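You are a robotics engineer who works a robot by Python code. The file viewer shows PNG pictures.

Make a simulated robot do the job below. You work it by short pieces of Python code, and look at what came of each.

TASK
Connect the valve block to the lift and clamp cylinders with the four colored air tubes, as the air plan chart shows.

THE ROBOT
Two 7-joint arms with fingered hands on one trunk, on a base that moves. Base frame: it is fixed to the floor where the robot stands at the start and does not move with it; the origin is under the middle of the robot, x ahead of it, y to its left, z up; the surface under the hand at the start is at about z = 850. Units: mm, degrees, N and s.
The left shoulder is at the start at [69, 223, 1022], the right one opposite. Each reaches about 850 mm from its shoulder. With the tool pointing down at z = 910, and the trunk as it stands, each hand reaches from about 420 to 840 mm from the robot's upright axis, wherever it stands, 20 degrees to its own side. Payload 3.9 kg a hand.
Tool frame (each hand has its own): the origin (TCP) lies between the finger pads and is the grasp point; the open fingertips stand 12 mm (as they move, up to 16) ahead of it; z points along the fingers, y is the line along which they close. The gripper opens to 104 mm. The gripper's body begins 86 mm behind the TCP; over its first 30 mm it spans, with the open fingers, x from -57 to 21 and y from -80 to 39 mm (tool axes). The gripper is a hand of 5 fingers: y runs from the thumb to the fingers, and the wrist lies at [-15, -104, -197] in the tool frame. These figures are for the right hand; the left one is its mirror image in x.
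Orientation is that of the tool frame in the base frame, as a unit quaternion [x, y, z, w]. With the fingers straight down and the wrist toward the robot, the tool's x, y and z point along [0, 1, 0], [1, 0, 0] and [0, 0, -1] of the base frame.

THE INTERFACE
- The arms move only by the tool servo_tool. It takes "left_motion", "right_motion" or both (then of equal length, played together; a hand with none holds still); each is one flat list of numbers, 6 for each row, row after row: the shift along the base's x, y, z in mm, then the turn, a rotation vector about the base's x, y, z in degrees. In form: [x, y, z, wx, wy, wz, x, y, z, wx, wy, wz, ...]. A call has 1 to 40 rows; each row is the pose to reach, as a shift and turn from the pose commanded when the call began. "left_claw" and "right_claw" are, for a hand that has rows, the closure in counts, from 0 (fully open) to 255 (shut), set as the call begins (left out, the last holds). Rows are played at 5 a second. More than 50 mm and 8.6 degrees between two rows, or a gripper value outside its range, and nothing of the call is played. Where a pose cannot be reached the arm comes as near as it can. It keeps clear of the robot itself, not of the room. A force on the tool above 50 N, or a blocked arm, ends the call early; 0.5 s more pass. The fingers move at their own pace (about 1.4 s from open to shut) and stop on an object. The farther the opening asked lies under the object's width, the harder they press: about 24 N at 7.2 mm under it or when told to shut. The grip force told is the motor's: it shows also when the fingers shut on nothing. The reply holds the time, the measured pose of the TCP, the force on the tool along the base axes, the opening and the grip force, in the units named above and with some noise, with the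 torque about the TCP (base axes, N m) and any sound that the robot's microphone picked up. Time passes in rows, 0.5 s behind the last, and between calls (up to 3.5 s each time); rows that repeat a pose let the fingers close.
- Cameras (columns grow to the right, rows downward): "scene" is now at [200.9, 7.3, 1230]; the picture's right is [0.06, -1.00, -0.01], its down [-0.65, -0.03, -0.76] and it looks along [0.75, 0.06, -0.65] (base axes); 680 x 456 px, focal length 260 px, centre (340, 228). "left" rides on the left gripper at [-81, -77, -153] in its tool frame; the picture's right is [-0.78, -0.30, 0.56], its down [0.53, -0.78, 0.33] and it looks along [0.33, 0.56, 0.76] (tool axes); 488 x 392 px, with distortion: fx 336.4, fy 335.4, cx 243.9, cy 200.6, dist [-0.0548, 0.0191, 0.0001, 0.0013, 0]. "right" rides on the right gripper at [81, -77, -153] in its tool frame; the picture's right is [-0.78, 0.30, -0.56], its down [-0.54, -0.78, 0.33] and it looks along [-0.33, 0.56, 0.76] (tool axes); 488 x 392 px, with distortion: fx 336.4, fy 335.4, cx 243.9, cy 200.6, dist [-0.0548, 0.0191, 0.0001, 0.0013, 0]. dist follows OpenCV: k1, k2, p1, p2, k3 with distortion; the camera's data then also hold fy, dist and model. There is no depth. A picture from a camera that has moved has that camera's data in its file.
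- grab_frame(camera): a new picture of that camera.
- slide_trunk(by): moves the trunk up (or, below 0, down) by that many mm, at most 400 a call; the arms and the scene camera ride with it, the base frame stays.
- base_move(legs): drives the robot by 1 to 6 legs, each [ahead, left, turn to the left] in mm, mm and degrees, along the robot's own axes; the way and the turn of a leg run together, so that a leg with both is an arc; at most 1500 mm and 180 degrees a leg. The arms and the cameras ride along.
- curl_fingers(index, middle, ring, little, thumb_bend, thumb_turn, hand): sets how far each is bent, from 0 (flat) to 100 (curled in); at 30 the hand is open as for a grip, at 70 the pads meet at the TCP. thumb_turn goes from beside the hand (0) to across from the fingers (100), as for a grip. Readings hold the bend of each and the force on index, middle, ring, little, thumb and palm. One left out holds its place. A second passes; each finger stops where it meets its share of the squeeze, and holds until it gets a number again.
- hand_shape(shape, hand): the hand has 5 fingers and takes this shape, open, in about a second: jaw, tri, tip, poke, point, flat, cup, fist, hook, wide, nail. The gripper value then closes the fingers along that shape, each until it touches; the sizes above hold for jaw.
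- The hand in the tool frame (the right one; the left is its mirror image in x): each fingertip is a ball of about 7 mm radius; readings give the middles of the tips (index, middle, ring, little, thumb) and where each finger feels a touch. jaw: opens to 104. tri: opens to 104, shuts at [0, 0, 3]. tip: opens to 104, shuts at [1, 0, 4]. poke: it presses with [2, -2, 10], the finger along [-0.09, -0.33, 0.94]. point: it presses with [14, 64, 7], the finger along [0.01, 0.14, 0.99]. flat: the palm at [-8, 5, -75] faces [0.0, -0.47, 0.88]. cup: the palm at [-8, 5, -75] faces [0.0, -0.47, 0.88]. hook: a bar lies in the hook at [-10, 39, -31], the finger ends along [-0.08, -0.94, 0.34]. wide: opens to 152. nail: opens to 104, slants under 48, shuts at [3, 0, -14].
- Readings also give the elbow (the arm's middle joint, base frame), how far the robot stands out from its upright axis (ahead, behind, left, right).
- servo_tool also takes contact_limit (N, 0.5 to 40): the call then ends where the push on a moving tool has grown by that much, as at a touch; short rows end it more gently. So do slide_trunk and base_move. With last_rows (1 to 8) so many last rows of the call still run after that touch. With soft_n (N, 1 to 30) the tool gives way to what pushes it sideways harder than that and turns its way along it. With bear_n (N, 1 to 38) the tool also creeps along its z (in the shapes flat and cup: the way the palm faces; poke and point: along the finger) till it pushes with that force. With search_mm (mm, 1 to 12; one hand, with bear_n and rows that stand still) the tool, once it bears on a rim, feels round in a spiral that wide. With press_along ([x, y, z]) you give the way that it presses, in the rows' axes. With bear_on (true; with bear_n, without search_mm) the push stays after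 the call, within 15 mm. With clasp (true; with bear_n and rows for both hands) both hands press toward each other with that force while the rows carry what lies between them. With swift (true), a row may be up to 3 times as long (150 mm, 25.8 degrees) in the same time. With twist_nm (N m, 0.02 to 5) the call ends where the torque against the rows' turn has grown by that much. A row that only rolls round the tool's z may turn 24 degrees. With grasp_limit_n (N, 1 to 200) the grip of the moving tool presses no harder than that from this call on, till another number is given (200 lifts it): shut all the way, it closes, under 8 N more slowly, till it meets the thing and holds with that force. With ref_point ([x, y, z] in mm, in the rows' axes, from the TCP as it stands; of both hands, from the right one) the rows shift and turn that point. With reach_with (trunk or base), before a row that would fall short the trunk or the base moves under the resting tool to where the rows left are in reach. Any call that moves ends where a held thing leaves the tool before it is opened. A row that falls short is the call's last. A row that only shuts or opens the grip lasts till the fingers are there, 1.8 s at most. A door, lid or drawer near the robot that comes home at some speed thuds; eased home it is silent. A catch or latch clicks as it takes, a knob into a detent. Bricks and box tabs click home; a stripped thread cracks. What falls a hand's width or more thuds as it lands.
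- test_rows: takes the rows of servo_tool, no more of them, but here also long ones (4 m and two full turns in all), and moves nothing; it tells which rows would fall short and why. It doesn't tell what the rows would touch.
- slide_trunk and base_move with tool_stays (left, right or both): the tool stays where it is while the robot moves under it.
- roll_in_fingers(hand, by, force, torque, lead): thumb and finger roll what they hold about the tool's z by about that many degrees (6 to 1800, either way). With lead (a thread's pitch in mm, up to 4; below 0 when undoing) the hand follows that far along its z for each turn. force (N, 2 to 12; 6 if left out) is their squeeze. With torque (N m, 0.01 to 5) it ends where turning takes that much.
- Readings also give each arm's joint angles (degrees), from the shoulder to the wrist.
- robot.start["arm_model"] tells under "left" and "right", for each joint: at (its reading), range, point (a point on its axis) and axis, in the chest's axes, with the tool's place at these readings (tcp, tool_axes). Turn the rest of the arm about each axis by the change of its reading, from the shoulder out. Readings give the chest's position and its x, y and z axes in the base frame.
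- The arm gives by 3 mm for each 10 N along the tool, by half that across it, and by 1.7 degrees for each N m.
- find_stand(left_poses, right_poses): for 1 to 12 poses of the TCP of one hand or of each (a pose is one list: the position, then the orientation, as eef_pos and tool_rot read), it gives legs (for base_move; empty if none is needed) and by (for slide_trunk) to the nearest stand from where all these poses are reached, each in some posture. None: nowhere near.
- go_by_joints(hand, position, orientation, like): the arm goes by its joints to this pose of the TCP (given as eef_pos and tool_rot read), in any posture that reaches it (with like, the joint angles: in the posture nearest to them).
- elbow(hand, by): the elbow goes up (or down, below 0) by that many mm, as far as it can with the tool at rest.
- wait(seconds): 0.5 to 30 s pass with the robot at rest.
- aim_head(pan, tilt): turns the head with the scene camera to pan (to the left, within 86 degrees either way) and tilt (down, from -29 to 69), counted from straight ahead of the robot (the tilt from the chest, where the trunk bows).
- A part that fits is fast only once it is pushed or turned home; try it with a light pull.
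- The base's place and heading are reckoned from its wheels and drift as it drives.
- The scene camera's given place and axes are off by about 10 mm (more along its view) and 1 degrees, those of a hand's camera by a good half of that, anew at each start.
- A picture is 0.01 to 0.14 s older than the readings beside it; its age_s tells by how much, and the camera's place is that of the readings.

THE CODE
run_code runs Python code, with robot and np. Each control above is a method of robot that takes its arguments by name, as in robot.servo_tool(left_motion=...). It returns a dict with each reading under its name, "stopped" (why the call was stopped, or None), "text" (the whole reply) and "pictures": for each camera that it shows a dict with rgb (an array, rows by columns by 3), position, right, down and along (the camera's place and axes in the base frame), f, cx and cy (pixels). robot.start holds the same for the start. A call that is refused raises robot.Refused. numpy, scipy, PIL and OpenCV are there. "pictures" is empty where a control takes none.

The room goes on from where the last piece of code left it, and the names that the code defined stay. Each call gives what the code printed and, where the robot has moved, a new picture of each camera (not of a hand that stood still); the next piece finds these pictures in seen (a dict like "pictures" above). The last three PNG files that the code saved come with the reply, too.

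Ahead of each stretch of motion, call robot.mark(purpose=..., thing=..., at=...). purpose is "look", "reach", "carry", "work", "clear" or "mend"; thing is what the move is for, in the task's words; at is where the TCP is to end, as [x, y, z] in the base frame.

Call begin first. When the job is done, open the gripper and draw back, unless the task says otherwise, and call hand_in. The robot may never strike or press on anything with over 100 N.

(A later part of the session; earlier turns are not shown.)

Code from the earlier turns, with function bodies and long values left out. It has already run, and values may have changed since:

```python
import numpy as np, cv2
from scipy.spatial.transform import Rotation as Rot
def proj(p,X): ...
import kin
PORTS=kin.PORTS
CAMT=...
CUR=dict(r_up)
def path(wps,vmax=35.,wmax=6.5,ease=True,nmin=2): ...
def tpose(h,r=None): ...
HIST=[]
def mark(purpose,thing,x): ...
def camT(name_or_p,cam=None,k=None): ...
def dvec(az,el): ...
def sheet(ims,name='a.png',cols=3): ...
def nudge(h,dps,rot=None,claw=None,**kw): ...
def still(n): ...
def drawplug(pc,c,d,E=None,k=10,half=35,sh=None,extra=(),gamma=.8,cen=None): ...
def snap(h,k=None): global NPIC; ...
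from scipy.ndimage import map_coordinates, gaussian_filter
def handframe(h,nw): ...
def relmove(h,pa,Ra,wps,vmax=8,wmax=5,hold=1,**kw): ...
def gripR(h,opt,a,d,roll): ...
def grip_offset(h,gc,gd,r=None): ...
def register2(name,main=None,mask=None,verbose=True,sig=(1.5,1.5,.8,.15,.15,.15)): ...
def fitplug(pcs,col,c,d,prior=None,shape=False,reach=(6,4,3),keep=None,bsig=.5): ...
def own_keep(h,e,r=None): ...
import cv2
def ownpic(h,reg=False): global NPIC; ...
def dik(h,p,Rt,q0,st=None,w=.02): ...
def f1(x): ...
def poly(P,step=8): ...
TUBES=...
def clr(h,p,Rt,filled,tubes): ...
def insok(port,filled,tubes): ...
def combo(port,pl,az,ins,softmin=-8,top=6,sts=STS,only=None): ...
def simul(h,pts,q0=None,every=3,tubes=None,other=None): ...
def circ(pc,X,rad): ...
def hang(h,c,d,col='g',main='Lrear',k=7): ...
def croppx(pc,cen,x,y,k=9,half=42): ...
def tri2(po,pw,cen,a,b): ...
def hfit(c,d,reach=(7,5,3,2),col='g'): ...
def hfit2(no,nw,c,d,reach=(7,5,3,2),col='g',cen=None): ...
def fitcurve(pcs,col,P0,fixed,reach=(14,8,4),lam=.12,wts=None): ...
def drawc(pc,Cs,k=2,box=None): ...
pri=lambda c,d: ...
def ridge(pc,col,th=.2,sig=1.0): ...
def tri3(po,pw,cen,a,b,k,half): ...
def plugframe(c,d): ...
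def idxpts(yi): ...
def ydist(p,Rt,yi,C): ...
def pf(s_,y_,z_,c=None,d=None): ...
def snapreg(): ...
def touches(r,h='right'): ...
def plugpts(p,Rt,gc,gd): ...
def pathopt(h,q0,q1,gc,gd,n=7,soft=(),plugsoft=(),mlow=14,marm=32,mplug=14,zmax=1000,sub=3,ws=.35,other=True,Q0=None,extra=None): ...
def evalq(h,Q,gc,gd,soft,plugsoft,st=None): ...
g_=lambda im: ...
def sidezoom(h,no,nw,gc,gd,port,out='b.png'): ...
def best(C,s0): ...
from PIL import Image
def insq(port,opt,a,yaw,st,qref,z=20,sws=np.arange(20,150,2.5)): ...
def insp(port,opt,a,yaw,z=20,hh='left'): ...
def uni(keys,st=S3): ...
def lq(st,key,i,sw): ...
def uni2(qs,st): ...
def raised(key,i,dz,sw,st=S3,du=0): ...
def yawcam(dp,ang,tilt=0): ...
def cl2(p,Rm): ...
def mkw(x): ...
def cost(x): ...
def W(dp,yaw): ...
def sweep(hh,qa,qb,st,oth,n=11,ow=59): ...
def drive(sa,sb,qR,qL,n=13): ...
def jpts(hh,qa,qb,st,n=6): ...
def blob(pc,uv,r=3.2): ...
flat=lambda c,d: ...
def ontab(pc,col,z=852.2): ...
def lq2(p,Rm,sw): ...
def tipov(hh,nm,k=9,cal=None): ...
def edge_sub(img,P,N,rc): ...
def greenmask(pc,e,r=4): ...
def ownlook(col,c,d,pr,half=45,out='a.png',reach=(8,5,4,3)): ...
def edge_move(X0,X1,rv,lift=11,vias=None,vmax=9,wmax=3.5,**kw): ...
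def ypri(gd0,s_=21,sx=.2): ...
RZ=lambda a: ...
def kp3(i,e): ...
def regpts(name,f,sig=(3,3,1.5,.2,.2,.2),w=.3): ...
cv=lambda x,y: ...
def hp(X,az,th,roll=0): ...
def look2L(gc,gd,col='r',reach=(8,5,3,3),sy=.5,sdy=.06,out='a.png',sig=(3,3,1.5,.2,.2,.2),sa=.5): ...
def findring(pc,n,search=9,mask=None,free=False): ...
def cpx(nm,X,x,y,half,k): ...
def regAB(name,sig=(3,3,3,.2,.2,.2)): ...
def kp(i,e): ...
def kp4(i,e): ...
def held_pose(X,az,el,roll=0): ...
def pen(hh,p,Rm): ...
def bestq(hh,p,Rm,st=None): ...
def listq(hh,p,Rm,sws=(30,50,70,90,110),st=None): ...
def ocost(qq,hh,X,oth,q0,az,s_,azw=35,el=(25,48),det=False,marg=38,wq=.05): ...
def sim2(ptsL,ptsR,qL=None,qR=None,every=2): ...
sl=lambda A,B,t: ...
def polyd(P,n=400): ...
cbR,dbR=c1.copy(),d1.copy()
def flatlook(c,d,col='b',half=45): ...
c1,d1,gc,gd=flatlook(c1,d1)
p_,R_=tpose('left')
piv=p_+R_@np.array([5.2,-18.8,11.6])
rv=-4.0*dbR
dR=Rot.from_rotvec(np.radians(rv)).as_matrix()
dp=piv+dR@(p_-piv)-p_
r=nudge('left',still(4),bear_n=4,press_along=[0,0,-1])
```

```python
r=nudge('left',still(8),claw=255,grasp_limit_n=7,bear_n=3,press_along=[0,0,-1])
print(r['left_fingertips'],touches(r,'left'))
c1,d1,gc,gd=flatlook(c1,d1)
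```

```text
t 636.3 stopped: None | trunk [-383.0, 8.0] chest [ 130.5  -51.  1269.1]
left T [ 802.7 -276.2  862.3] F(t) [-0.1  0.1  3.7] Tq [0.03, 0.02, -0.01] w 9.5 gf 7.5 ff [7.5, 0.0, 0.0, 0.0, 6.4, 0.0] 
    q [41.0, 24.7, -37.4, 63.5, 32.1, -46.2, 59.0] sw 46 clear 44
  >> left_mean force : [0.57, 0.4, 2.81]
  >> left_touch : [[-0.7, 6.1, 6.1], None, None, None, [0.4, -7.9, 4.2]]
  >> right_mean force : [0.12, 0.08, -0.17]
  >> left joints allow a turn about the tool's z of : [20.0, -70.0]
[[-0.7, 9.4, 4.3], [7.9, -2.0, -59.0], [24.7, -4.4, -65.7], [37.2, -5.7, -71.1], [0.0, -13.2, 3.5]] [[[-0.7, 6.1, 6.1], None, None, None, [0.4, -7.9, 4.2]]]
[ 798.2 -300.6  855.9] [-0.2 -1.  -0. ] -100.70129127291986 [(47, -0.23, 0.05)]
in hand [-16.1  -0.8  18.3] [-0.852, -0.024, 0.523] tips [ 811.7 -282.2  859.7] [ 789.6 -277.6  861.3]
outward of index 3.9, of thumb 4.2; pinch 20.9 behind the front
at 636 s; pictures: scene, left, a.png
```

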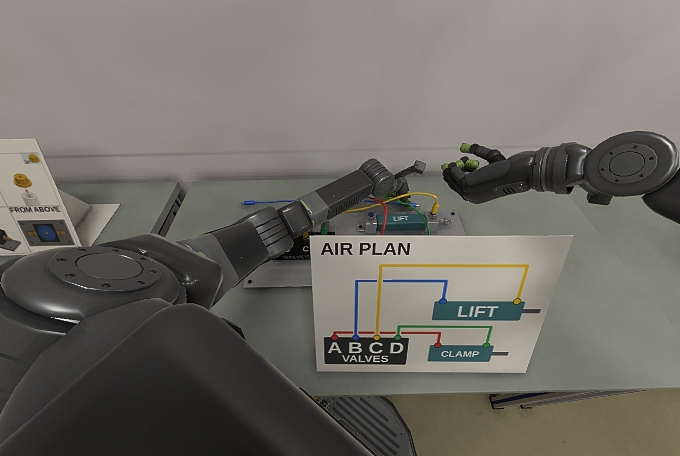

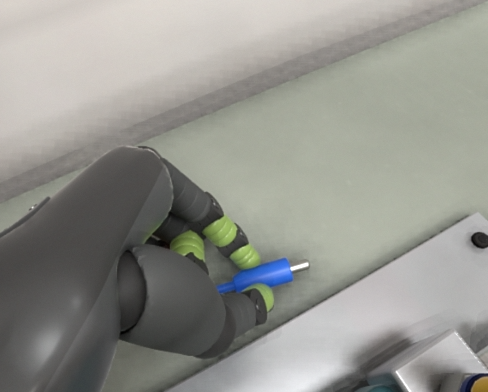

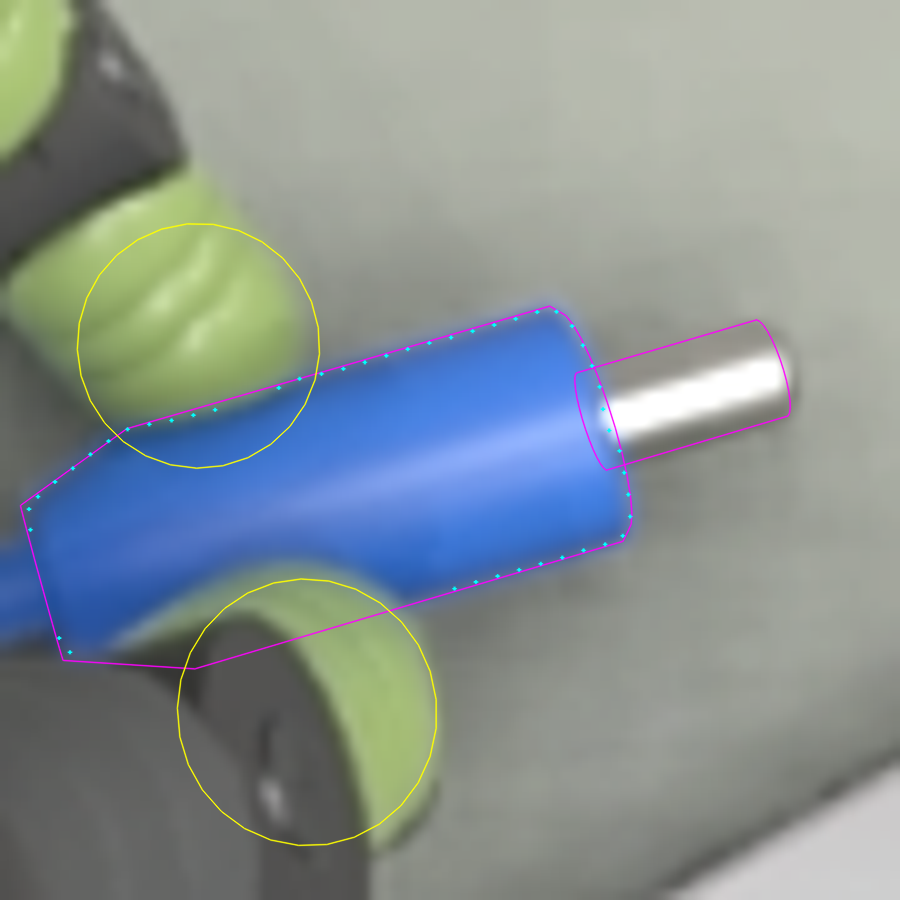

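```python
mark('carry','blue air tube, right plug, to the lift cylinder rear port',np.array(PORTS['Lrear'])+[0,0,22])
r=nudge('left',[[0,0,3],[0,0,8],[0,0,14],[0,0,18],[0,0,18]])
print(r['left_fingertips'],touches(r,'left'))
no,nw=snap('left');register2(no)
pw=camT(nw);po=camT(no);p_h,R_h=handframe('left',nw);f=np.array(CUR['left_fingertips'])
gd0=gd.copy();yp=ypri(gd0,21,.2)
c2,d2,sh,E,inf=fitplug([pw],'b',p_h+R_h@gc,R_h@gd,prior=lambda c,d:yp(c,d,p_h,R_h),reach=(6,4,3),keep=lambda i,e:greenmask(pw,e,1)&own_keep('left',e))
gc2,gd2=(c2-p_h)@R_h,d2@R_h;print(c2,d2,inf,gc2,gd2.round(3).tolist(),'a %.1f'%np.degrees(np.arctan2(gd2[2],-gd2[0])));grip_offset('left',gc2,gd2)
sheet([drawplug(pc,c2,d2,e,k=9,half=45,extra=[(circ(pc,p_h+R_h@f[j],7),(255,255,0)) for j in (0,4)]) for pc,e in ((po,None),(pw,E[0]))],'a.png')
```

```text
t 637.4 stopped: None | trunk [-383.0, 8.0] chest [ 130.8  -51.1 1268.7]
left T [ 802.9 -277.2  879.4] F(t) [ 0.2  0.1 -0.3] Tq [-0.02, 0.01, 0.0] w 9.9 gf 2.7 ff [2.5, 0.0, 0.0, 0.0, 2.6, 0.0] 
    q [41.4, 25.5, -36.9, 66.3, 32.1, -49.0, 59.7] sw 46 clear 46
  >> left_touch : [[-0.3, 6.3, 5.3], None, None, None, [0.6, -6.7, 4.7]]
  >> left joints allow a turn about the tool's z of : [30.0, -70.0]
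[[-1.5, 10.8, 3.5], [7.7, -2.9, -53.5], [24.4, -4.9, -62.5], [36.3, -6.9, -68.1], [0.0, -13.2, 3.5]] [[[-0.3, 6.3, 5.3], None, None, None, [0.6, -6.7, 4.7]]]
o239 pe [0.41, 0.45, 0.06, -0.04, 0.03, 0.0] {'Lrear': [0.1, 0.1]}
[ 798.7 -299.1  872.2] [-0.2 -1.  -0. ] [(50, -0.23, 0.07)] [-16.   -0.8  17.4] [-0.843, -0.01, 0.537] a 32.5
outward of index 4.0, of thumb 3.2; pinch 20.3 behind the front
at 637 s; pictures: scene, left, a.png
```

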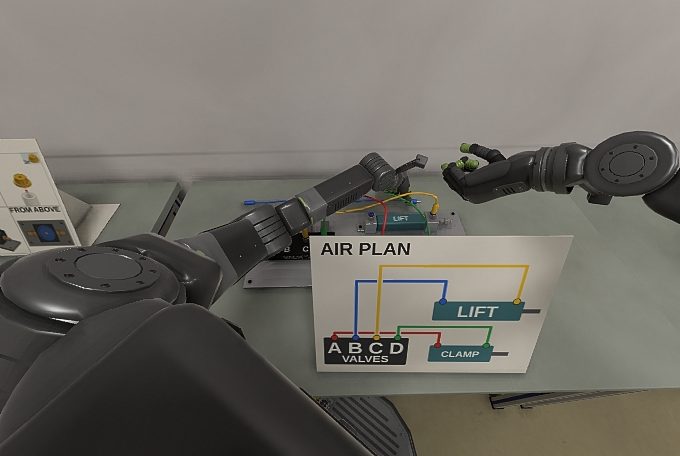

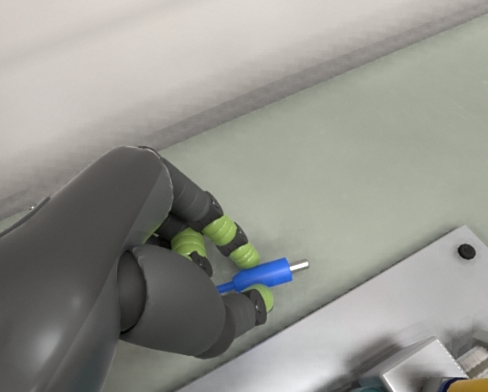

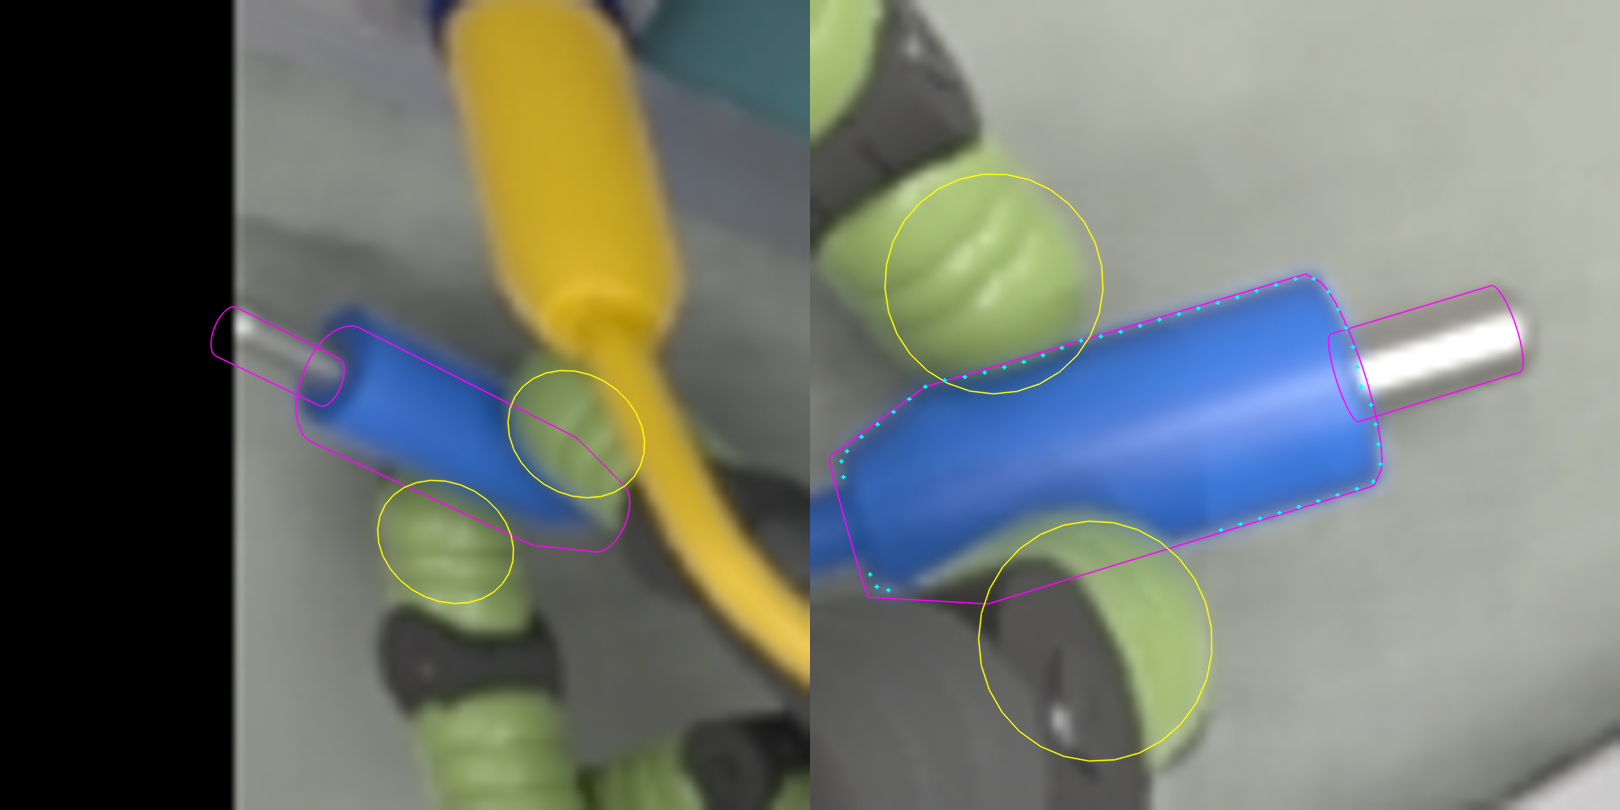

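```python
g=pw['rgb'].astype(float);gr=g[...,1]-(g[...,0]+g[...,2])/2;gy=g.mean(2);EP=[]
for v_ in np.arange(-400,-255,8.):
    us=np.arange(760,780,.1);X=np.c_[us,np.full(len(us),v_),np.full(len(us),858.2)];px=proj(pw,X)
    if (px<1).any() or (px[:,0]>486).any() or (px[:,1]>390).any(): continue
    val=map_coordinates(gy,[px[:,1],px[:,0]],order=1);dv=np.convolve(val,np.r_[np.ones(6),-np.ones(6)]/6,'same')[8:-8];i=np.argmin(dv);EP.append((v_,us[8+i],dv[i]))
print(np.array(EP).round(1).tolist())
p_,R_=tpose('left');print('centres line slope %.1f'%np.degrees(np.arcsin((R_@(np.array([0,-13.2,3.5])-[-1,10.2,4.0]))[2]/23.4)),'roll %.1f'%np.degrees(np.arcsin(-R_[2,1])))
for vv in (-277,-300,-330):
    c_=np.array([766.5,vv-20.3,858.2+7]);d_=dvec(-90.3,0);Rp=gripR('left','a',31,d_,-15);pp=c_-Rp@gc2
    q_=dik('left',pp,Rp,CUR['left_joint angles']);P_,r_=kin.hpts('left',pp,Rp);dl=kin.dlow(P_)-r_
    print(vv,pp,q_.round(),np.round(pen('left',pp,Rp)),np.sort(dl)[:3],np.argsort(dl)[:3],kin.dlow(pp+np.array([[0,-30,-30],[0,-22,-18]])@Rp.T)-[11,10],'tips',pp+Rp@[-1,10.2,4],pp+Rp@[0,-13.2,3.5])
Image.fromarray(cv2.resize(g_(po['rgb']),None,fx=3,fy=3,interpolation=cv2.INTER_CUBIC)[:700,:1200]).save('a.png')
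```

```text
[[-400.0, 774.7, -35.8], [-392.0, 774.6, -39.3], [-384.0, 774.4, -37.1], [-376.0, 774.3, -38.2], [-368.0, 774.2, -42.5], [-360.0, 774.0, -45.8], [-352.0, 773.9, -46.5], [-344.0, 773.9, -47.9], [-336.0, 773.8, -44.9], [-328.0, 773.5, -53.6], [-320.0, 773.4, -45.7], [-312.0, 773.2, -48.8], [-304.0, 773.2, -47.5], [-296.0, 772.8, -47.9], [-288.0, 772.6, -46.9], [-280.0, 772.6, -44.1], [-272.0, 772.5, -47.8], [-264.0, 772.0, -42.0], [-256.0, 771.7, -39.0]]
centres line slope 3.1 roll 3.3
-277 [ 769.1 -274.6  871.5] [ 40.  24. -35.  69.  32. -60.  72.] [119.   9.   9. -22. -26.] [ 9.  19.6 19.7] [11 16 20] [ 5.7 10.9] tips [ 778.2 -277.6  866. ] [ 755.6 -276.4  872. ]
-300 [ 769.1 -297.6  871.5] [ 42.  21. -36.  65.  30. -59.  72.] [119.   9.  18. -21. -26.] [ 9.  19.6 19.7] [11 16 20] [ 5.7 10.9] tips [ 778.2 -300.6  866. ] [ 755.6 -299.4  872. ]
-330 [ 769.1 -327.6  871.5] [ 46.  16. -37.  59.  29. -58.  72.] [119.   6.  32. -27. -12.] [ 5.5 19.6 19.7] [11 16 20] [ 5.7 10.9] tips [ 778.2 -330.6  866. ] [ 755.6 -329.4  872. ]
at 637 s; pictures: a.png
```

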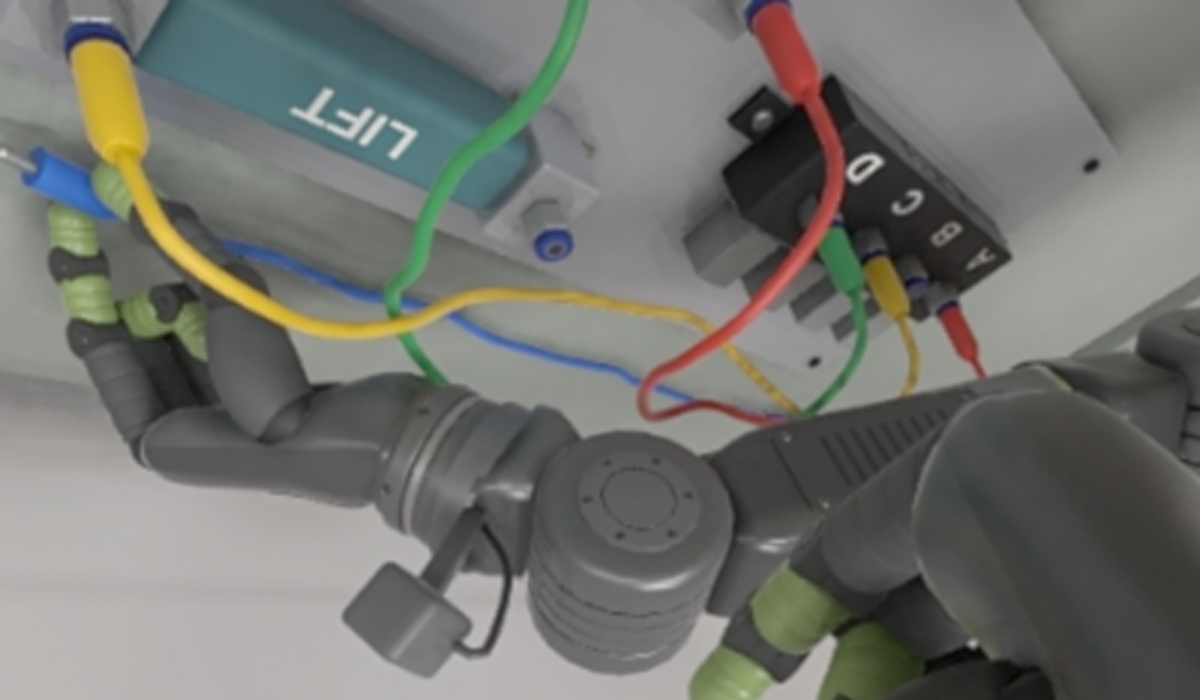

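```python
off=p_h-tpose('left')[0];print(off)
d_=dvec(-89,0);pinT=np.array([769.3,-277.,865.2]);Rp=gripR('left','a',32,d_,-15.5);pinH=gc2-20.3*gd2;print(pinH)
pp=pinT-Rp@pinH-off*[1,1,0]
mark('mend','blue air tube, right plug: seat the grip on the plate edge',pp)
p_,R_=tpose('left')
r=relmove('left',p_,R_,[(pp+[0,0,7],Rp)],vmax=8,wmax=3.5,hold=1)
print(r['left_fingertips'],touches(r,'left'))
nl=ownpic('left');pw=camT(nl);p_h,R_h=handframe('left',nl);f=np.array(CUR['left_fingertips']);yp=ypri(gd2,21,.2)
c2,d2,sh,E,inf=fitplug([pw],'b',p_h+R_h@gc2,R_h@gd2,prior=lambda c,d:yp(c,d,p_h,R_h),reach=(6,4,3),keep=lambda i,e:greenmask(pw,e,1)&own_keep('left',e))
gc2,gd2=(c2-p_h)@R_h,d2@R_h;print(c2,d2.round(3).tolist(),inf,gc2,gd2.round(3).tolist(),'a %.1f'%np.degrees(np.arctan2(gd2[2],-gd2[0])),'pinch',c2-20.3*d2);grip_offset('left',gc2,gd2)
def edgeline(pw,vs,us=np.arange(760,782,.1)):
    gy=pw['rgb'].astype(float).mean(2);EP=[]
    for v_ in vs:
        X=np.c_[us,np.full(len(us),v_),np.full(len(us),858.2)];px=proj(pw,X)
        if (px<1).any() or (px[:,0]>486).any() or (px[:,1]>390).any(): continue
        val=map_coordinates(gy,[px[:,1],px[:,0]],order=1);dv=np.convolve(val,np.r_[np.ones(6),-np.ones(6)]/6,'same')[8:-8];i=np.argmin(dv);EP.append((v_,us[8+i],dv[i]))
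    return np.array(EP)
print(edgeline(pw,np.arange(-400,-310,10.)).round(1).tolist())
sheet([drawplug(pw,c2,d2,E[0],k=9,half=55,extra=[(circ(pw,p_h+R_h@f[j],7),(255,255,0)) for j in (0,4)])],'a.png')
```

```text
[ 0.7  0.2 -0.2]
[ 1.1 -0.6  6.5]
t 639.1 stopped: None | trunk [-383.0, 8.0] chest [ 130.8  -51.2 1268.7]
left T [ 769.5 -275.1  878.2] F(t) [-0.9  0.6  0.8] Tq [-0.01, 0.02, 0.0] w 9.9 gf 3.0 ff [2.5, 0.1, 0.0, 0.1, 2.6, 0.1] 
    q [39.3, 24.0, -33.7, 71.3, 30.9, -61.6, 73.3] sw 42 clear 44
  >> left_touch : [[-0.2, 6.0, 4.8], None, None, None, [0.9, -6.7, 4.1]]
  >> left joints allow a turn about the tool's z of : [40.0, -70.0]
[[-1.5, 10.8, 3.5], [7.7, -2.9, -53.5], [24.4, -4.9, -62.5], [36.3, -7.3, -67.4], [0.0, -13.2, 3.5]] [[[-0.2, 6.0, 4.8], None, None, None, [0.9, -6.7, 4.1]]]
[ 768.1 -297.8  871.2] [-0.013, -0.999, -0.048] [(48, -0.25, 0.1)] [-15.4  -1.   18.2] [-0.822, -0.02, 0.569] a 34.7 pinch [ 768.4 -277.5  872.2]
outward of index 4.2, of thumb 3.3; pinch 20.4 behind the front
[[-400.0, 775.1, -37.9], [-390.0, 775.0, -40.5], [-380.0, 774.9, -42.5], [-370.0, 774.5, -40.1], [-360.0, 774.5, -43.0], [-350.0, 774.1, -45.6], [-340.0, 774.1, -43.6], [-330.0, 773.8, -46.6], [-320.0, 773.6, -47.1]]
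at 639 s; pictures: scene, left, a.png
```

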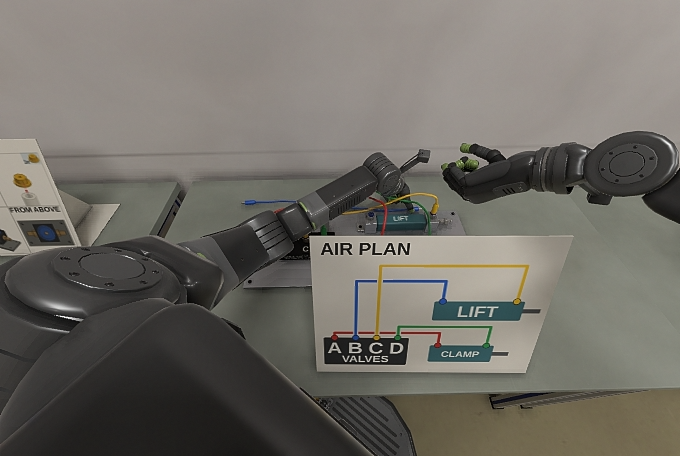

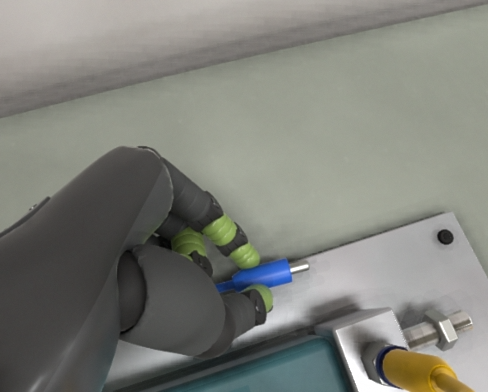

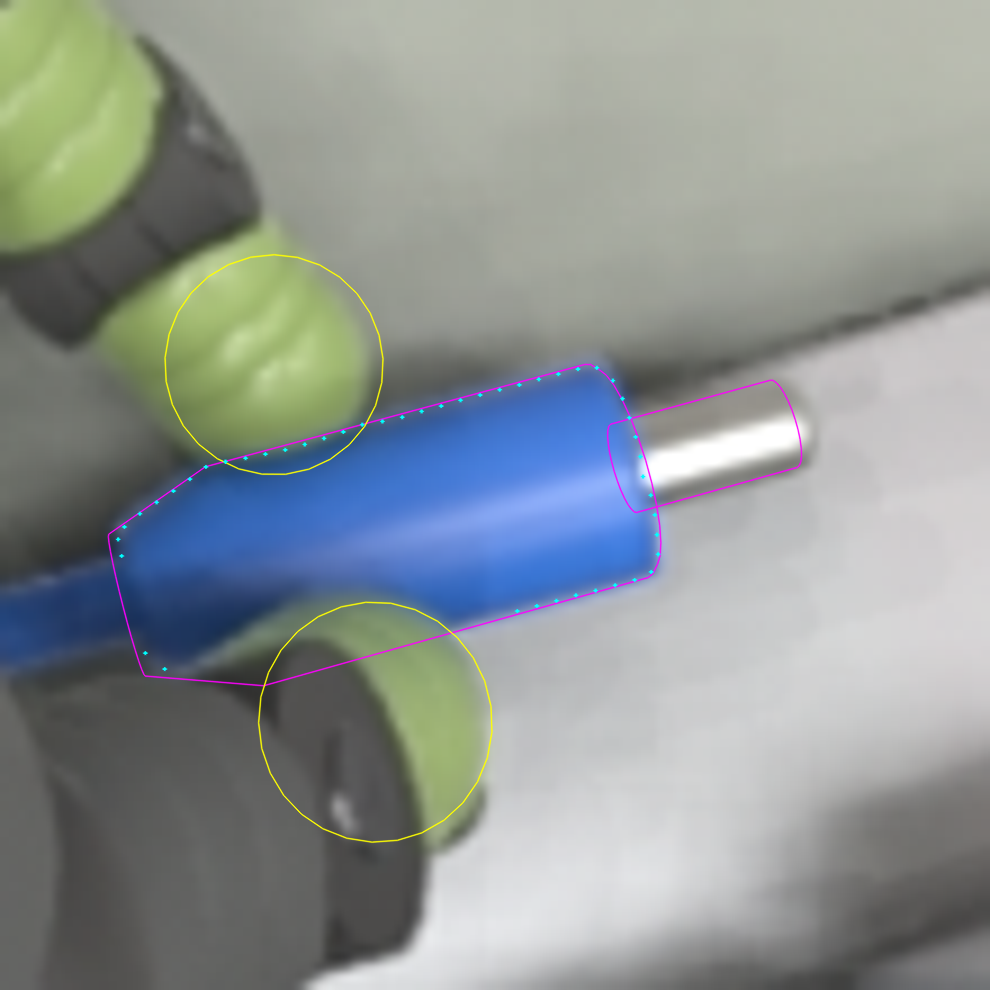

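```python
r=nudge('left',[[1.2,0,-2],[1.2,0,-4]]+[[1.2,0,-z] for z in (5,6,7,8,9,10)],contact_limit=1.5)
print(r['left_fingertips'],touches(r,'left'))
r=nudge('left',still(5),claw=214,bear_n=2,press_along=[0,0,-1])
print(r['left_fingertips'],touches(r,'left'))
def platelook(c,d,z=865.2,col='b',half=50):
    nl=ownpic('left');pw=camT(nl);f=np.array(CUR['left_fingertips']);p_h,R_h=handframe('left',nl)
    c1,d1,sh,E1,inf=fitplug([pw],col,c,d,prior=lambda c,d:[((c-13*d)[2]-z)/.1,(d[2]+.02)/.02],reach=(8,5,4,3),keep=lambda i,e:greenmask(pw,e,1)&own_keep('left',e));print(c1,d1,np.degrees(np.arctan2(d1[1],d1[0])),inf)
    gc,gd=(c1-p_h)@R_h,d1@R_h;print('in hand',gc,gd.round(3).tolist(),'tips',p_h+R_h@f[0],p_h+R_h@f[4]);grip_offset('left',gc,gd)
    sheet([drawplug(pw,c1,d1,E1[0],k=9,half=half,extra=[(circ(pw,p_h+R_h@f[j],7),(255,255,0)) for j in (0,4)])],'a.png');return c1,d1,gc,gd
c1,d1,gc,gd=platelook(c2+[1.2,0,-5.5],dvec(-90,0))
```

```text
t 641.3 stopped: stopped in row 8 (left hand): the force on the tool changed by as much as was asked; the commanded pose now lies on the row's line, as far along as the tool got | trunk [-383.0, 8.0] chest [ 130.8  -51.2 1268.7]
left T [ 770.  -274.3  870. ] F(t) [ 1.1 -0.   0.5] Tq [-0.03, 0.0, 0.0] w 11.4 gf 3.5 ff [3.0, 0.0, 0.0, 0.0, 2.9, 0.1] 
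    q [39.3, 23.5, -33.7, 69.7, 30.8, -60.3, 72.7] sw 41 clear 43
  >> left_touch : [[0.6, 5.4, 4.6], None, None, None, [0.0, -7.4, 4.7]]
  >> left joints allow a turn about the tool's z of : [40.0, -70.0]
  >> stopped in row 8 (left hand) : the force on the tool changed by as much as was asked; the commanded pose now lies on the row's line, as far along as the tool got
[[-1.5, 10.8, 3.5], [7.7, -2.9, -53.5], [25.1, -5.3, -60.7], [36.3, -7.3, -67.4], [0.3, -12.9, 1.3]] [[[0.6, 5.4, 4.6], None, None, None, [0.0, -7.4, 4.7]]]
t 643.2 stopped: None | trunk [-383.0, 8.0] chest [ 130.7  -51.2 1268.7]
left T [ 771.2 -275.   868.1] F(t) [ 0.1 -0.2 -1.4] Tq [-0.03, 0.01, -0.03] w 17.0 gf 0.2 ff [0.1, 0.1, 0.1, 0.0, 0.0, 0.0] 
    q [39.2, 23.4, -33.7, 69.2, 30.8, -59.8, 72.5] sw 41 clear 42
  >> left_mean force : [0.1, -0.1, -0.02]
  >> right_mean force : [-0.11, -0.08, 0.04]
  >> left joints allow a turn about the tool's z of : [40.0, -70.0]
[[-1.0, 15.7, 3.1], [8.6, -3.8, -47.8], [25.1, -7.0, -55.8], [36.5, -8.0, -62.9], [-0.3, -15.6, 3.6]] []
[ 768.1 -299.   865. ] [-0.2 -1.  -0. ] -98.9859375698609 [(54, -0.24, 0.11)]
in hand [-17.3  -3.4  16.4] [-0.805, -0.161, 0.571] tips [ 786.9 -277.8  862.5] [ 756.6 -278.   870.2]
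outward of index 1.8, of thumb 1.0; pinch 21.4 behind the front
at 643 s; pictures: scene, left, a.png
```

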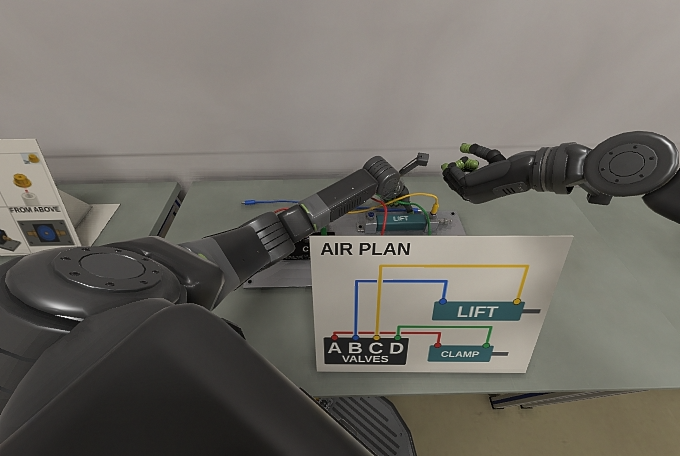

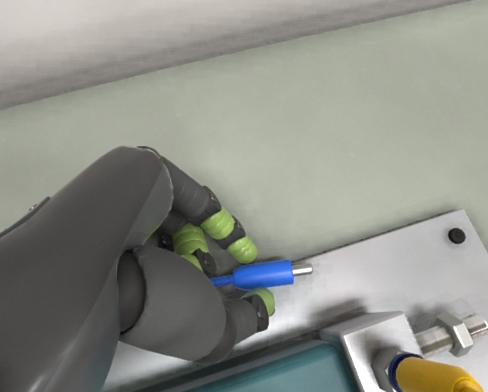

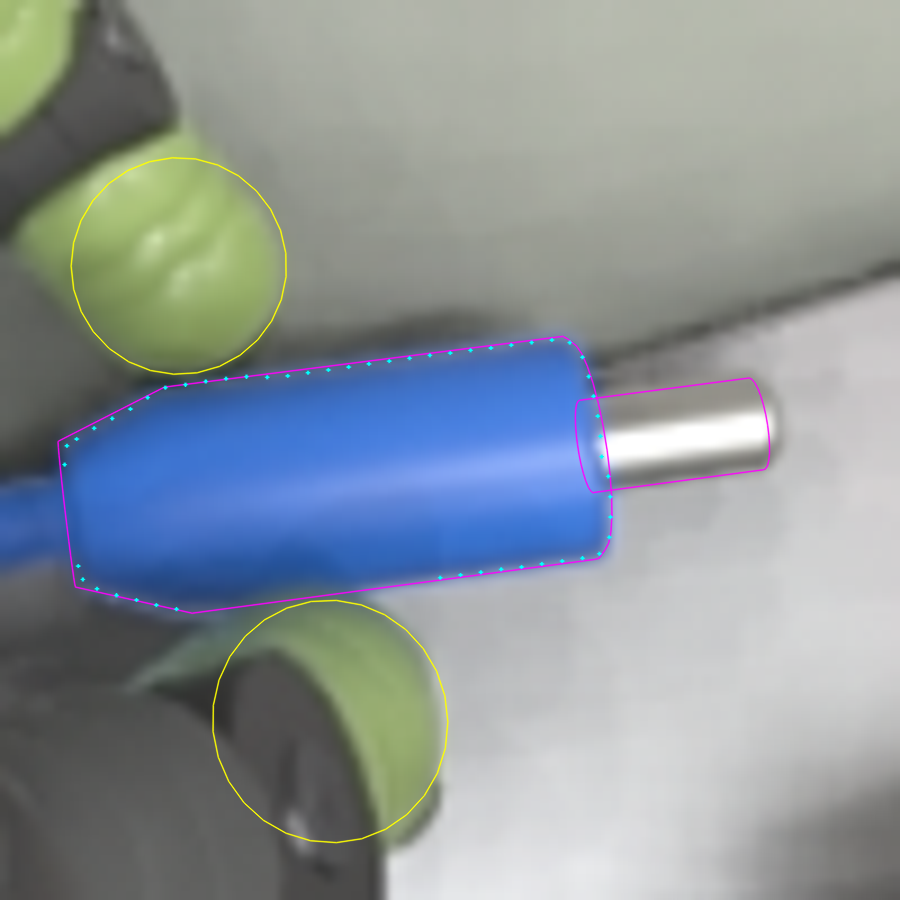

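```python
p_,R_=tpose('left');piv=p_+R_@[0,0,3.5];rv=np.array([0,0,-7.]);dR=Rot.from_rotvec(np.radians(rv)).as_matrix();dp=piv+dR@(p_-piv)-p_+[0,-.8,0]
r=nudge('left',[dp*.5,dp]+[dp+[0,0,-z] for z in (.6,1.2,1.7,2.1)],[rv*.5]+[rv]*5,contact_limit=1.5)
print(r['left_fingertips'],touches(r,'left'))
c1,d1,gc,gd=platelook(c1,d1)
```

```text
t 645.1 stopped: stopped in row 6 (left hand): the force on the tool changed by as much as was asked; the commanded pose now lies on the row's line, as far along as the tool got | trunk [-383.0, 8.0] chest [ 130.6  -51.1 1268.7]
left T [ 770.6 -274.7  866.2] F(t) [ 0.4 -0.1  1.4] Tq [-0.02, 0.0, -0.01] w 17.0 gf 0.0 ff [1.6, 0.1, 0.1, 0.1, 0.1, 0.0] 
    q [40.8, 23.9, -34.1, 65.8, 37.9, -57.7, 62.0] sw 43 clear 41
  >> left_touch : [[5.1, 16.6, 11.1], None, None, None, None]
  >> left joints allow a turn about the tool's z of : [70.0, -60.0]
  >> stopped in row 6 (left hand) : the force on the tool changed by as much as was asked; the commanded pose now lies on the row's line, as far along as the tool got
[[1.2, 14.8, 3.6], [8.9, -4.4, -46.4], [25.1, -7.0, -55.8], [37.0, -7.9, -61.6], [-0.3, -15.6, 3.6]] [[[5.1, 16.6, 11.1], None, None, None, None]]
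[ 769.  -297.6  865. ] [-0.2 -1.  -0. ] -99.18401138891006 [(56, -0.31, 0.07)]
in hand [-18.6  -1.7  13.2] [-0.833, -0.047, 0.551] tips [ 786.5 -277.4  858.4] [ 757.5 -275.6  867.4]
outward of index -2.9, of thumb -2.1; pinch 21.2 behind the front
at 645 s; pictures: scene, left, a.png
```

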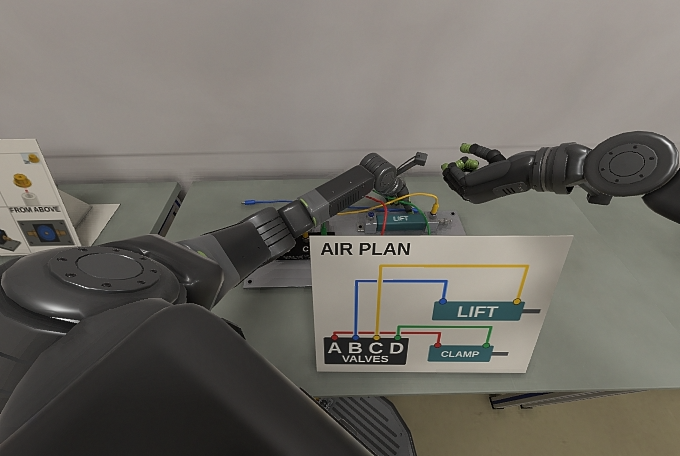

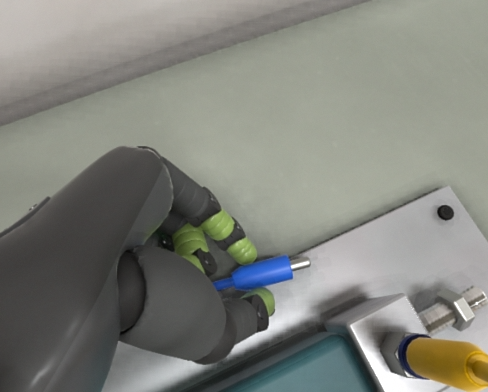

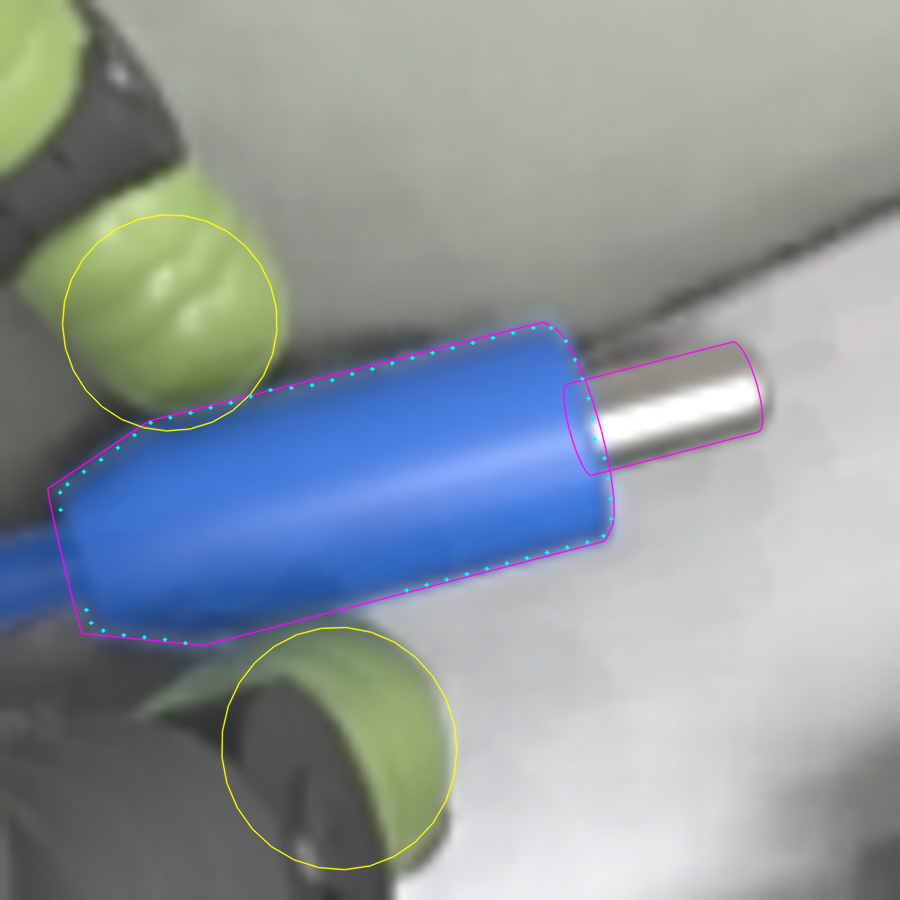

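```python
r=nudge('left',[[0,0,1.3],[0,0,2.5],[0,0,2.5]])
r=nudge('left',still(6),claw=255,grasp_limit_n=7)
print(r['left_fingertips'],touches(r,'left'))
def heldlook(gc,gd,col='b',half=45,s_=21):
    nl=ownpic('left');pw=camT(nl);p_h,R_h=handframe('left',nl);f=np.array(CUR['left_fingertips']);yp=ypri(gd,s_,.2)
    c2,d2,sh,E,inf=fitplug([pw],col,p_h+R_h@gc,R_h@gd,prior=lambda c,d:yp(c,d,p_h,R_h),reach=(7,5,4,3),keep=lambda i,e:greenmask(pw,e,1)&own_keep('left',e))
    gc2,gd2=(c2-p_h)@R_h,d2@R_h;print(c2,d2.round(3).tolist(),inf,gc2,gd2.round(3).tolist(),'a %.1f'%np.degrees(np.arctan2(gd2[2],abs(gd2[0]))));grip_offset('left',gc2,gd2)
    sheet([drawplug(pw,c2,d2,E[0],k=9,half=half,extra=[(circ(pw,p_h+R_h@f[j],7),(255,255,0)) for j in (0,4)])],'a.png');return c2,d2,gc2,gd2
c2,d2,gc,gd=heldlook(gc+[1,0,2],gd)
```

```text
t 645.9 stopped: None | trunk [-383.0, 8.0] chest [ 130.8  -51.2 1268.7]
left T [ 770.1 -274.6  869. ] F(t) [ 0.   0.3 -0.7] Tq [-0.02, -0.01, 0.02] w 17.4 gf 0.2 ff [0.1, 0.1, 0.0, 0.0, 0.1, 0.1] 
    q [40.7, 24.1, -34.0, 66.5, 37.9, -58.2, 62.3] sw 43 clear 42
  >> left joints allow a turn about the tool's z of : [80.0, -60.0]
t 647.7 stopped: None | trunk [-383.0, 8.0] chest [ 130.8  -51.2 1268.7]
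left T [ 770.2 -274.5  868.9] F(t) [ 0.5 -0.   0.6] Tq [0.0, 0.0, 0.0] w 9.2 gf 7.0 ff [6.6, 0.1, 0.0, 0.1, 6.5, 0.0] 
    q [40.7, 24.1, -34.0, 66.5, 37.9, -58.2, 62.2] sw 43 clear 42
  >> left_mean force : [0.06, 0.01, 0.15]
  >> left_touch : [[-0.7, 6.5, 4.1], None, None, None, [0.1, -8.3, 3.6]]
  >> right_mean force : [-0.02, 0.11, -0.14]
  >> left joints allow a turn about the tool's z of : [80.0, -60.0]
[[-0.5, 10.2, 3.5], [7.7, -3.7, -57.0], [25.4, -6.6, -64.2], [37.0, -6.0, -70.8], [0.8, -12.6, 2.7]] [[[-0.7, 6.5, 4.1], None, None, None, [0.1, -8.3, 3.6]]]
[ 765.9 -299.1  867. ] [-0.184, -0.982, -0.042] [(51, -0.26, 0.06)] [-17.5  -2.   16. ] [-0.815, -0.065, 0.576] a 35.2
outward of index 0.5, of thumb 0.4; pinch 21.9 behind the front
at 648 s; pictures: scene, left, a.png
```

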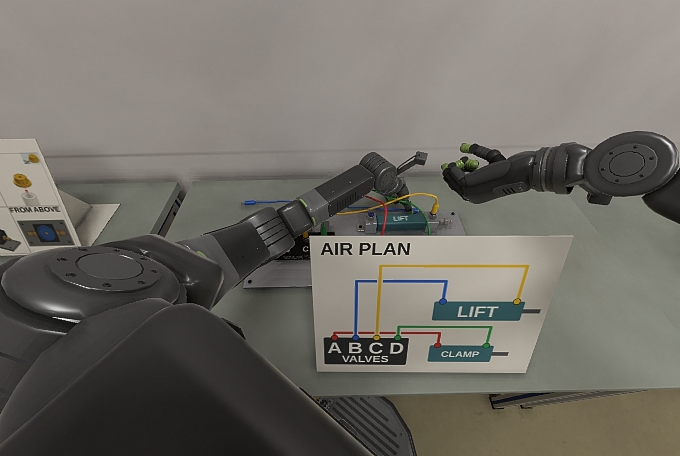

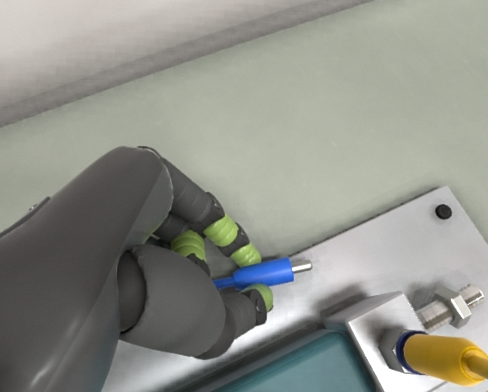

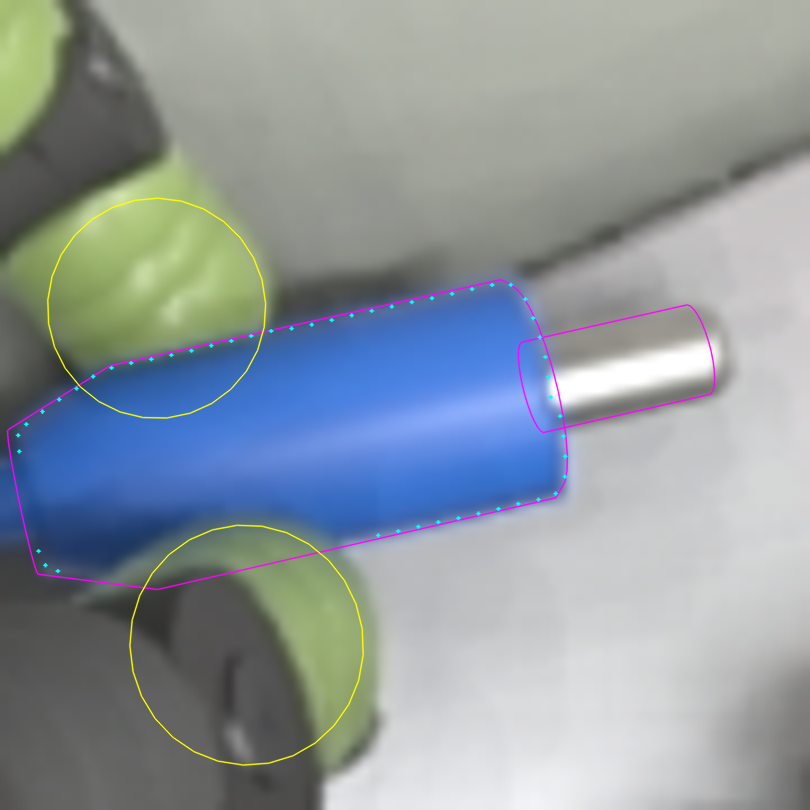

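```python
gd=np.array([-.825,-.03,.565]);gd/=np.linalg.norm(gd)
pin=gc-21.9*gd;print(pin)
PL=np.array(PORTS['Lrear'])
def Rins(yaw,g=None,hh='left'): return kin.insR(hh,gd if g is None else g,yaw)
gd_exp=np.array([-np.cos(np.radians(31)),-.02,np.sin(np.radians(31))]);RI=Rins(345,gd_exp);print(RI)
p_,R_=tpose('left');print(np.degrees(Rot.from_matrix(RI@R_.T).as_rotvec()))
def W(X,Rm): return (np.array(X,float)-Rm@pin,Rm)
wps=[(p_,R_),W([780,-275,885],R_),W([800,-262,945],sl(R_,RI,.05)),W([800,-235,1005],sl(R_,RI,.3)),W([785,-195,1042],sl(R_,RI,.7)),W([752,-163,1040],RI),W([742,-158,1000],RI)]
pts=path(wps,vmax=16,wmax=5.5)
o=simul('left',pts,every=2,tubes=[TUBES[k] for k in 'ryg'])
for (pp,Rm) in pts[::2]:
    dd=Rm@gd;G=pp+Rm@gc+np.array([11,0,-15,-33,-60])[:,None]*dd
    print((pp+Rm@pin).round(),'dir',dd.round(2).tolist(),'cam',(pp+Rm@CAMT['left'][0]).round(),'plug-tube',[round(np.linalg.norm(G[:,None]-TUBES[k][None],axis=-1).min()) for k in 'ryg'],np.round(pen('left',pp,Rm)[2:]))
```

```text
[ 0.5 -1.3  3.6]
[[ 0.5 -0.2  0.8]
 [-0.1 -1.  -0.2]
 [ 0.9  0.  -0.5]]
[ 46.2 -93.  -85.2]
   x y z | q1..q7 | sw arm big low soft other
[[ 774.2 -274.4  874.5   41.8   24.   -33.9   65.5   38.5  -58.5   61.3   42.4   40.2  111.6   15.6  -27.3   91.6]
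 [ 787.7 -272.5  899.7   44.5   24.8  -33.7   65.4   39.8  -60.9   59.5   42.6   38.9   98.3   43.7   -1.5   95.3]
 [ 798.5 -266.6  928.    46.9   26.4  -33.7   66.9   40.8  -63.5   57.2   43.4   41.5   88.1   72.9   16.9  102.3]
 [ 802.1 -258.8  955.5   48.5   28.6  -34.5   70.9   40.8  -66.    54.3   44.9   48.9   86.1   87.4   31.8   97.4]
 [ 801.9 -250.8  978.    49.6   31.3  -36.6   76.    39.8  -66.9   48.9   47.7   59.    90.8   96.9   42.4   75.7]
 [ 801.4 -242.3  997.2   50.4   34.1  -38.6   80.8   38.9  -66.9   43.    50.5   69.7   93.8  109.1   50.5   62.5]
 [ 800.7 -234.1 1010.6   50.9   36.7  -40.5   85.    38.   -65.9   36.8   53.3   80.6   97.9  120.3   55.9   54.9]
 [ 799.  -226.3 1021.2   51.    39.5  -42.5   89.2   37.   -64.1   30.6   56.1   91.9  105.1  130.3   60.3   39.9]
 [ 796.  -218.6 1030.8   51.    42.4  -44.4   93.4   36.   -61.9   24.3   58.9  100.   115.6  139.6   64.3   31.1]
 [ 792.1 -211.  1038.5   50.7   45.5  -46.3   97.4   35.   -59.1   18.    61.9  101.8  118.6  144.1   67.1   32.6]
 [ 787.4 -203.2 1043.5   50.2   48.7  -48.2  101.3   33.8  -55.6   11.7   65.   101.6  104.4  140.7   68.1   45.2]
 [ 782.3 -195.2 1045.1   49.4   52.1  -50.2  104.7   32.3  -51.3    5.4   68.3   99.2   95.1  123.7   66.1   66.1]
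 [ 774.6 -185.9 1044.8   48.2   55.8  -52.3  108.2   30.4  -46.5   -0.7   71.8   95.8   90.2  111.    62.8   80. ]
 [ 764.7 -176.1 1044.1   46.9   59.8  -54.4  111.8   28.   -41.6   -6.6   75.6   88.5   89.8  106.5   59.9   70.6]
 [ 754.4 -167.5 1042.7   45.8   63.4  -56.7  114.6   25.4  -36.5  -12.6   79.3   81.2   89.2   95.9   57.9   68.6]
 [ 744.4 -161.1 1032.5   43.3   65.5  -58.   116.2   21.2  -32.5  -15.5   81.9   71.8   76.6   75.9   47.8   72.9]
 [ 739.4 -158.8 1006.8   38.6   64.5  -56.9  115.2   15.3  -30.8  -12.6   82.    63.9   68.5   57.1   22.3   77.9]
 [ 738.4 -158.4 1001.4   37.6   64.2  -56.7  114.9   14.1  -30.4  -12.1   81.9   62.9   67.6   53.7   16.9   79.2]]
rows 34 min [ 38.9  67.6  15.6 -27.3  30.4] limit margin [103.6  47.   89.   27.8 122.8  48.  110.7]
[ 772. -276.  872.] dir [-0.15, -0.99, -0.04] cam [ 748. -260. 1062.] plug-tube [171, 94, 96] [ 19. -10. -27.]
[ 785. -274.  897.] dir [-0.16, -0.99, -0.05] cam [ 759. -260. 1086.] plug-tube [161, 82, 79] [40. 14. -2.]
[ 796. -268.  925.] dir [-0.19, -0.98, -0.07] cam [ 763. -256. 1114.] plug-tube [150, 74, 65] [64. 17. 20.]
[ 800. -260.  952.] dir [-0.25, -0.96, -0.12] cam [ 755. -252. 1139.] plug-tube [141, 65, 57] [80. 32. 34.]
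[ 800. -251.  975.] dir [-0.34, -0.91, -0.22] cam [ 732. -248. 1154.] plug-tube [136, 56, 59] [93. 42. 43.]
[ 800. -242.  993.] dir [-0.41, -0.85, -0.33] cam [ 709. -241. 1163.] plug-tube [135, 52, 66] [93. 52. 50.]
[ 800. -234. 1007.] dir [-0.45, -0.78, -0.43] cam [ 688. -231. 1163.] plug-tube [136, 52, 65] [91. 61. 56.]
[ 799. -226. 1017.] dir [-0.48, -0.69, -0.54] cam [ 669. -218. 1158.] plug-tube [133, 53, 62] [89. 70. 60.]
[ 796. -218. 1027.] dir [-0.48, -0.6, -0.64] cam [ 650. -203. 1151.] plug-tube [126, 56, 59] [87. 77. 64.]
[ 793. -210. 1035.] dir [-0.45, -0.5, -0.74] cam [ 635. -184. 1141.] plug-tube [117, 60, 57] [85. 85. 67.]
[ 789. -202. 1040.] dir [-0.41, -0.4, -0.82] cam [ 622. -163. 1127.] plug-tube [108, 63, 55] [82. 90. 68.]
[ 784. -194. 1042.] dir [-0.34, -0.3, -0.89] cam [ 613. -140. 1110.] plug-tube [99, 65, 50] [78. 93. 66.]
[ 777. -185. 1042.] dir [-0.25, -0.2, -0.95] cam [ 606. -115. 1092.] plug-tube [88, 67, 44] [72. 91. 63.]
[ 768. -175. 1042.] dir [-0.14, -0.12, -0.98] cam [ 600.  -87. 1075.] plug-tube [76, 68, 39] [66. 90. 60.]
[ 758. -167. 1041.] dir [-0.02, -0.05, -1.0] cam [ 598.  -61. 1059.] plug-tube [65, 70, 36] [60. 89. 58.]
[ 748. -161. 1031.] dir [0.06, -0.0, -1.0] cam [ 596.  -44. 1040.] plug-tube [53, 63, 29] [48. 82. 50.]
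[ 743. -158. 1005.] dir [0.06, -0.0, -1.0] cam [ 591.  -41. 1015.] plug-tube [46, 40, 23] [22. 61. 31.]
at 648 s; pictures: none, as the robot has not moved
```

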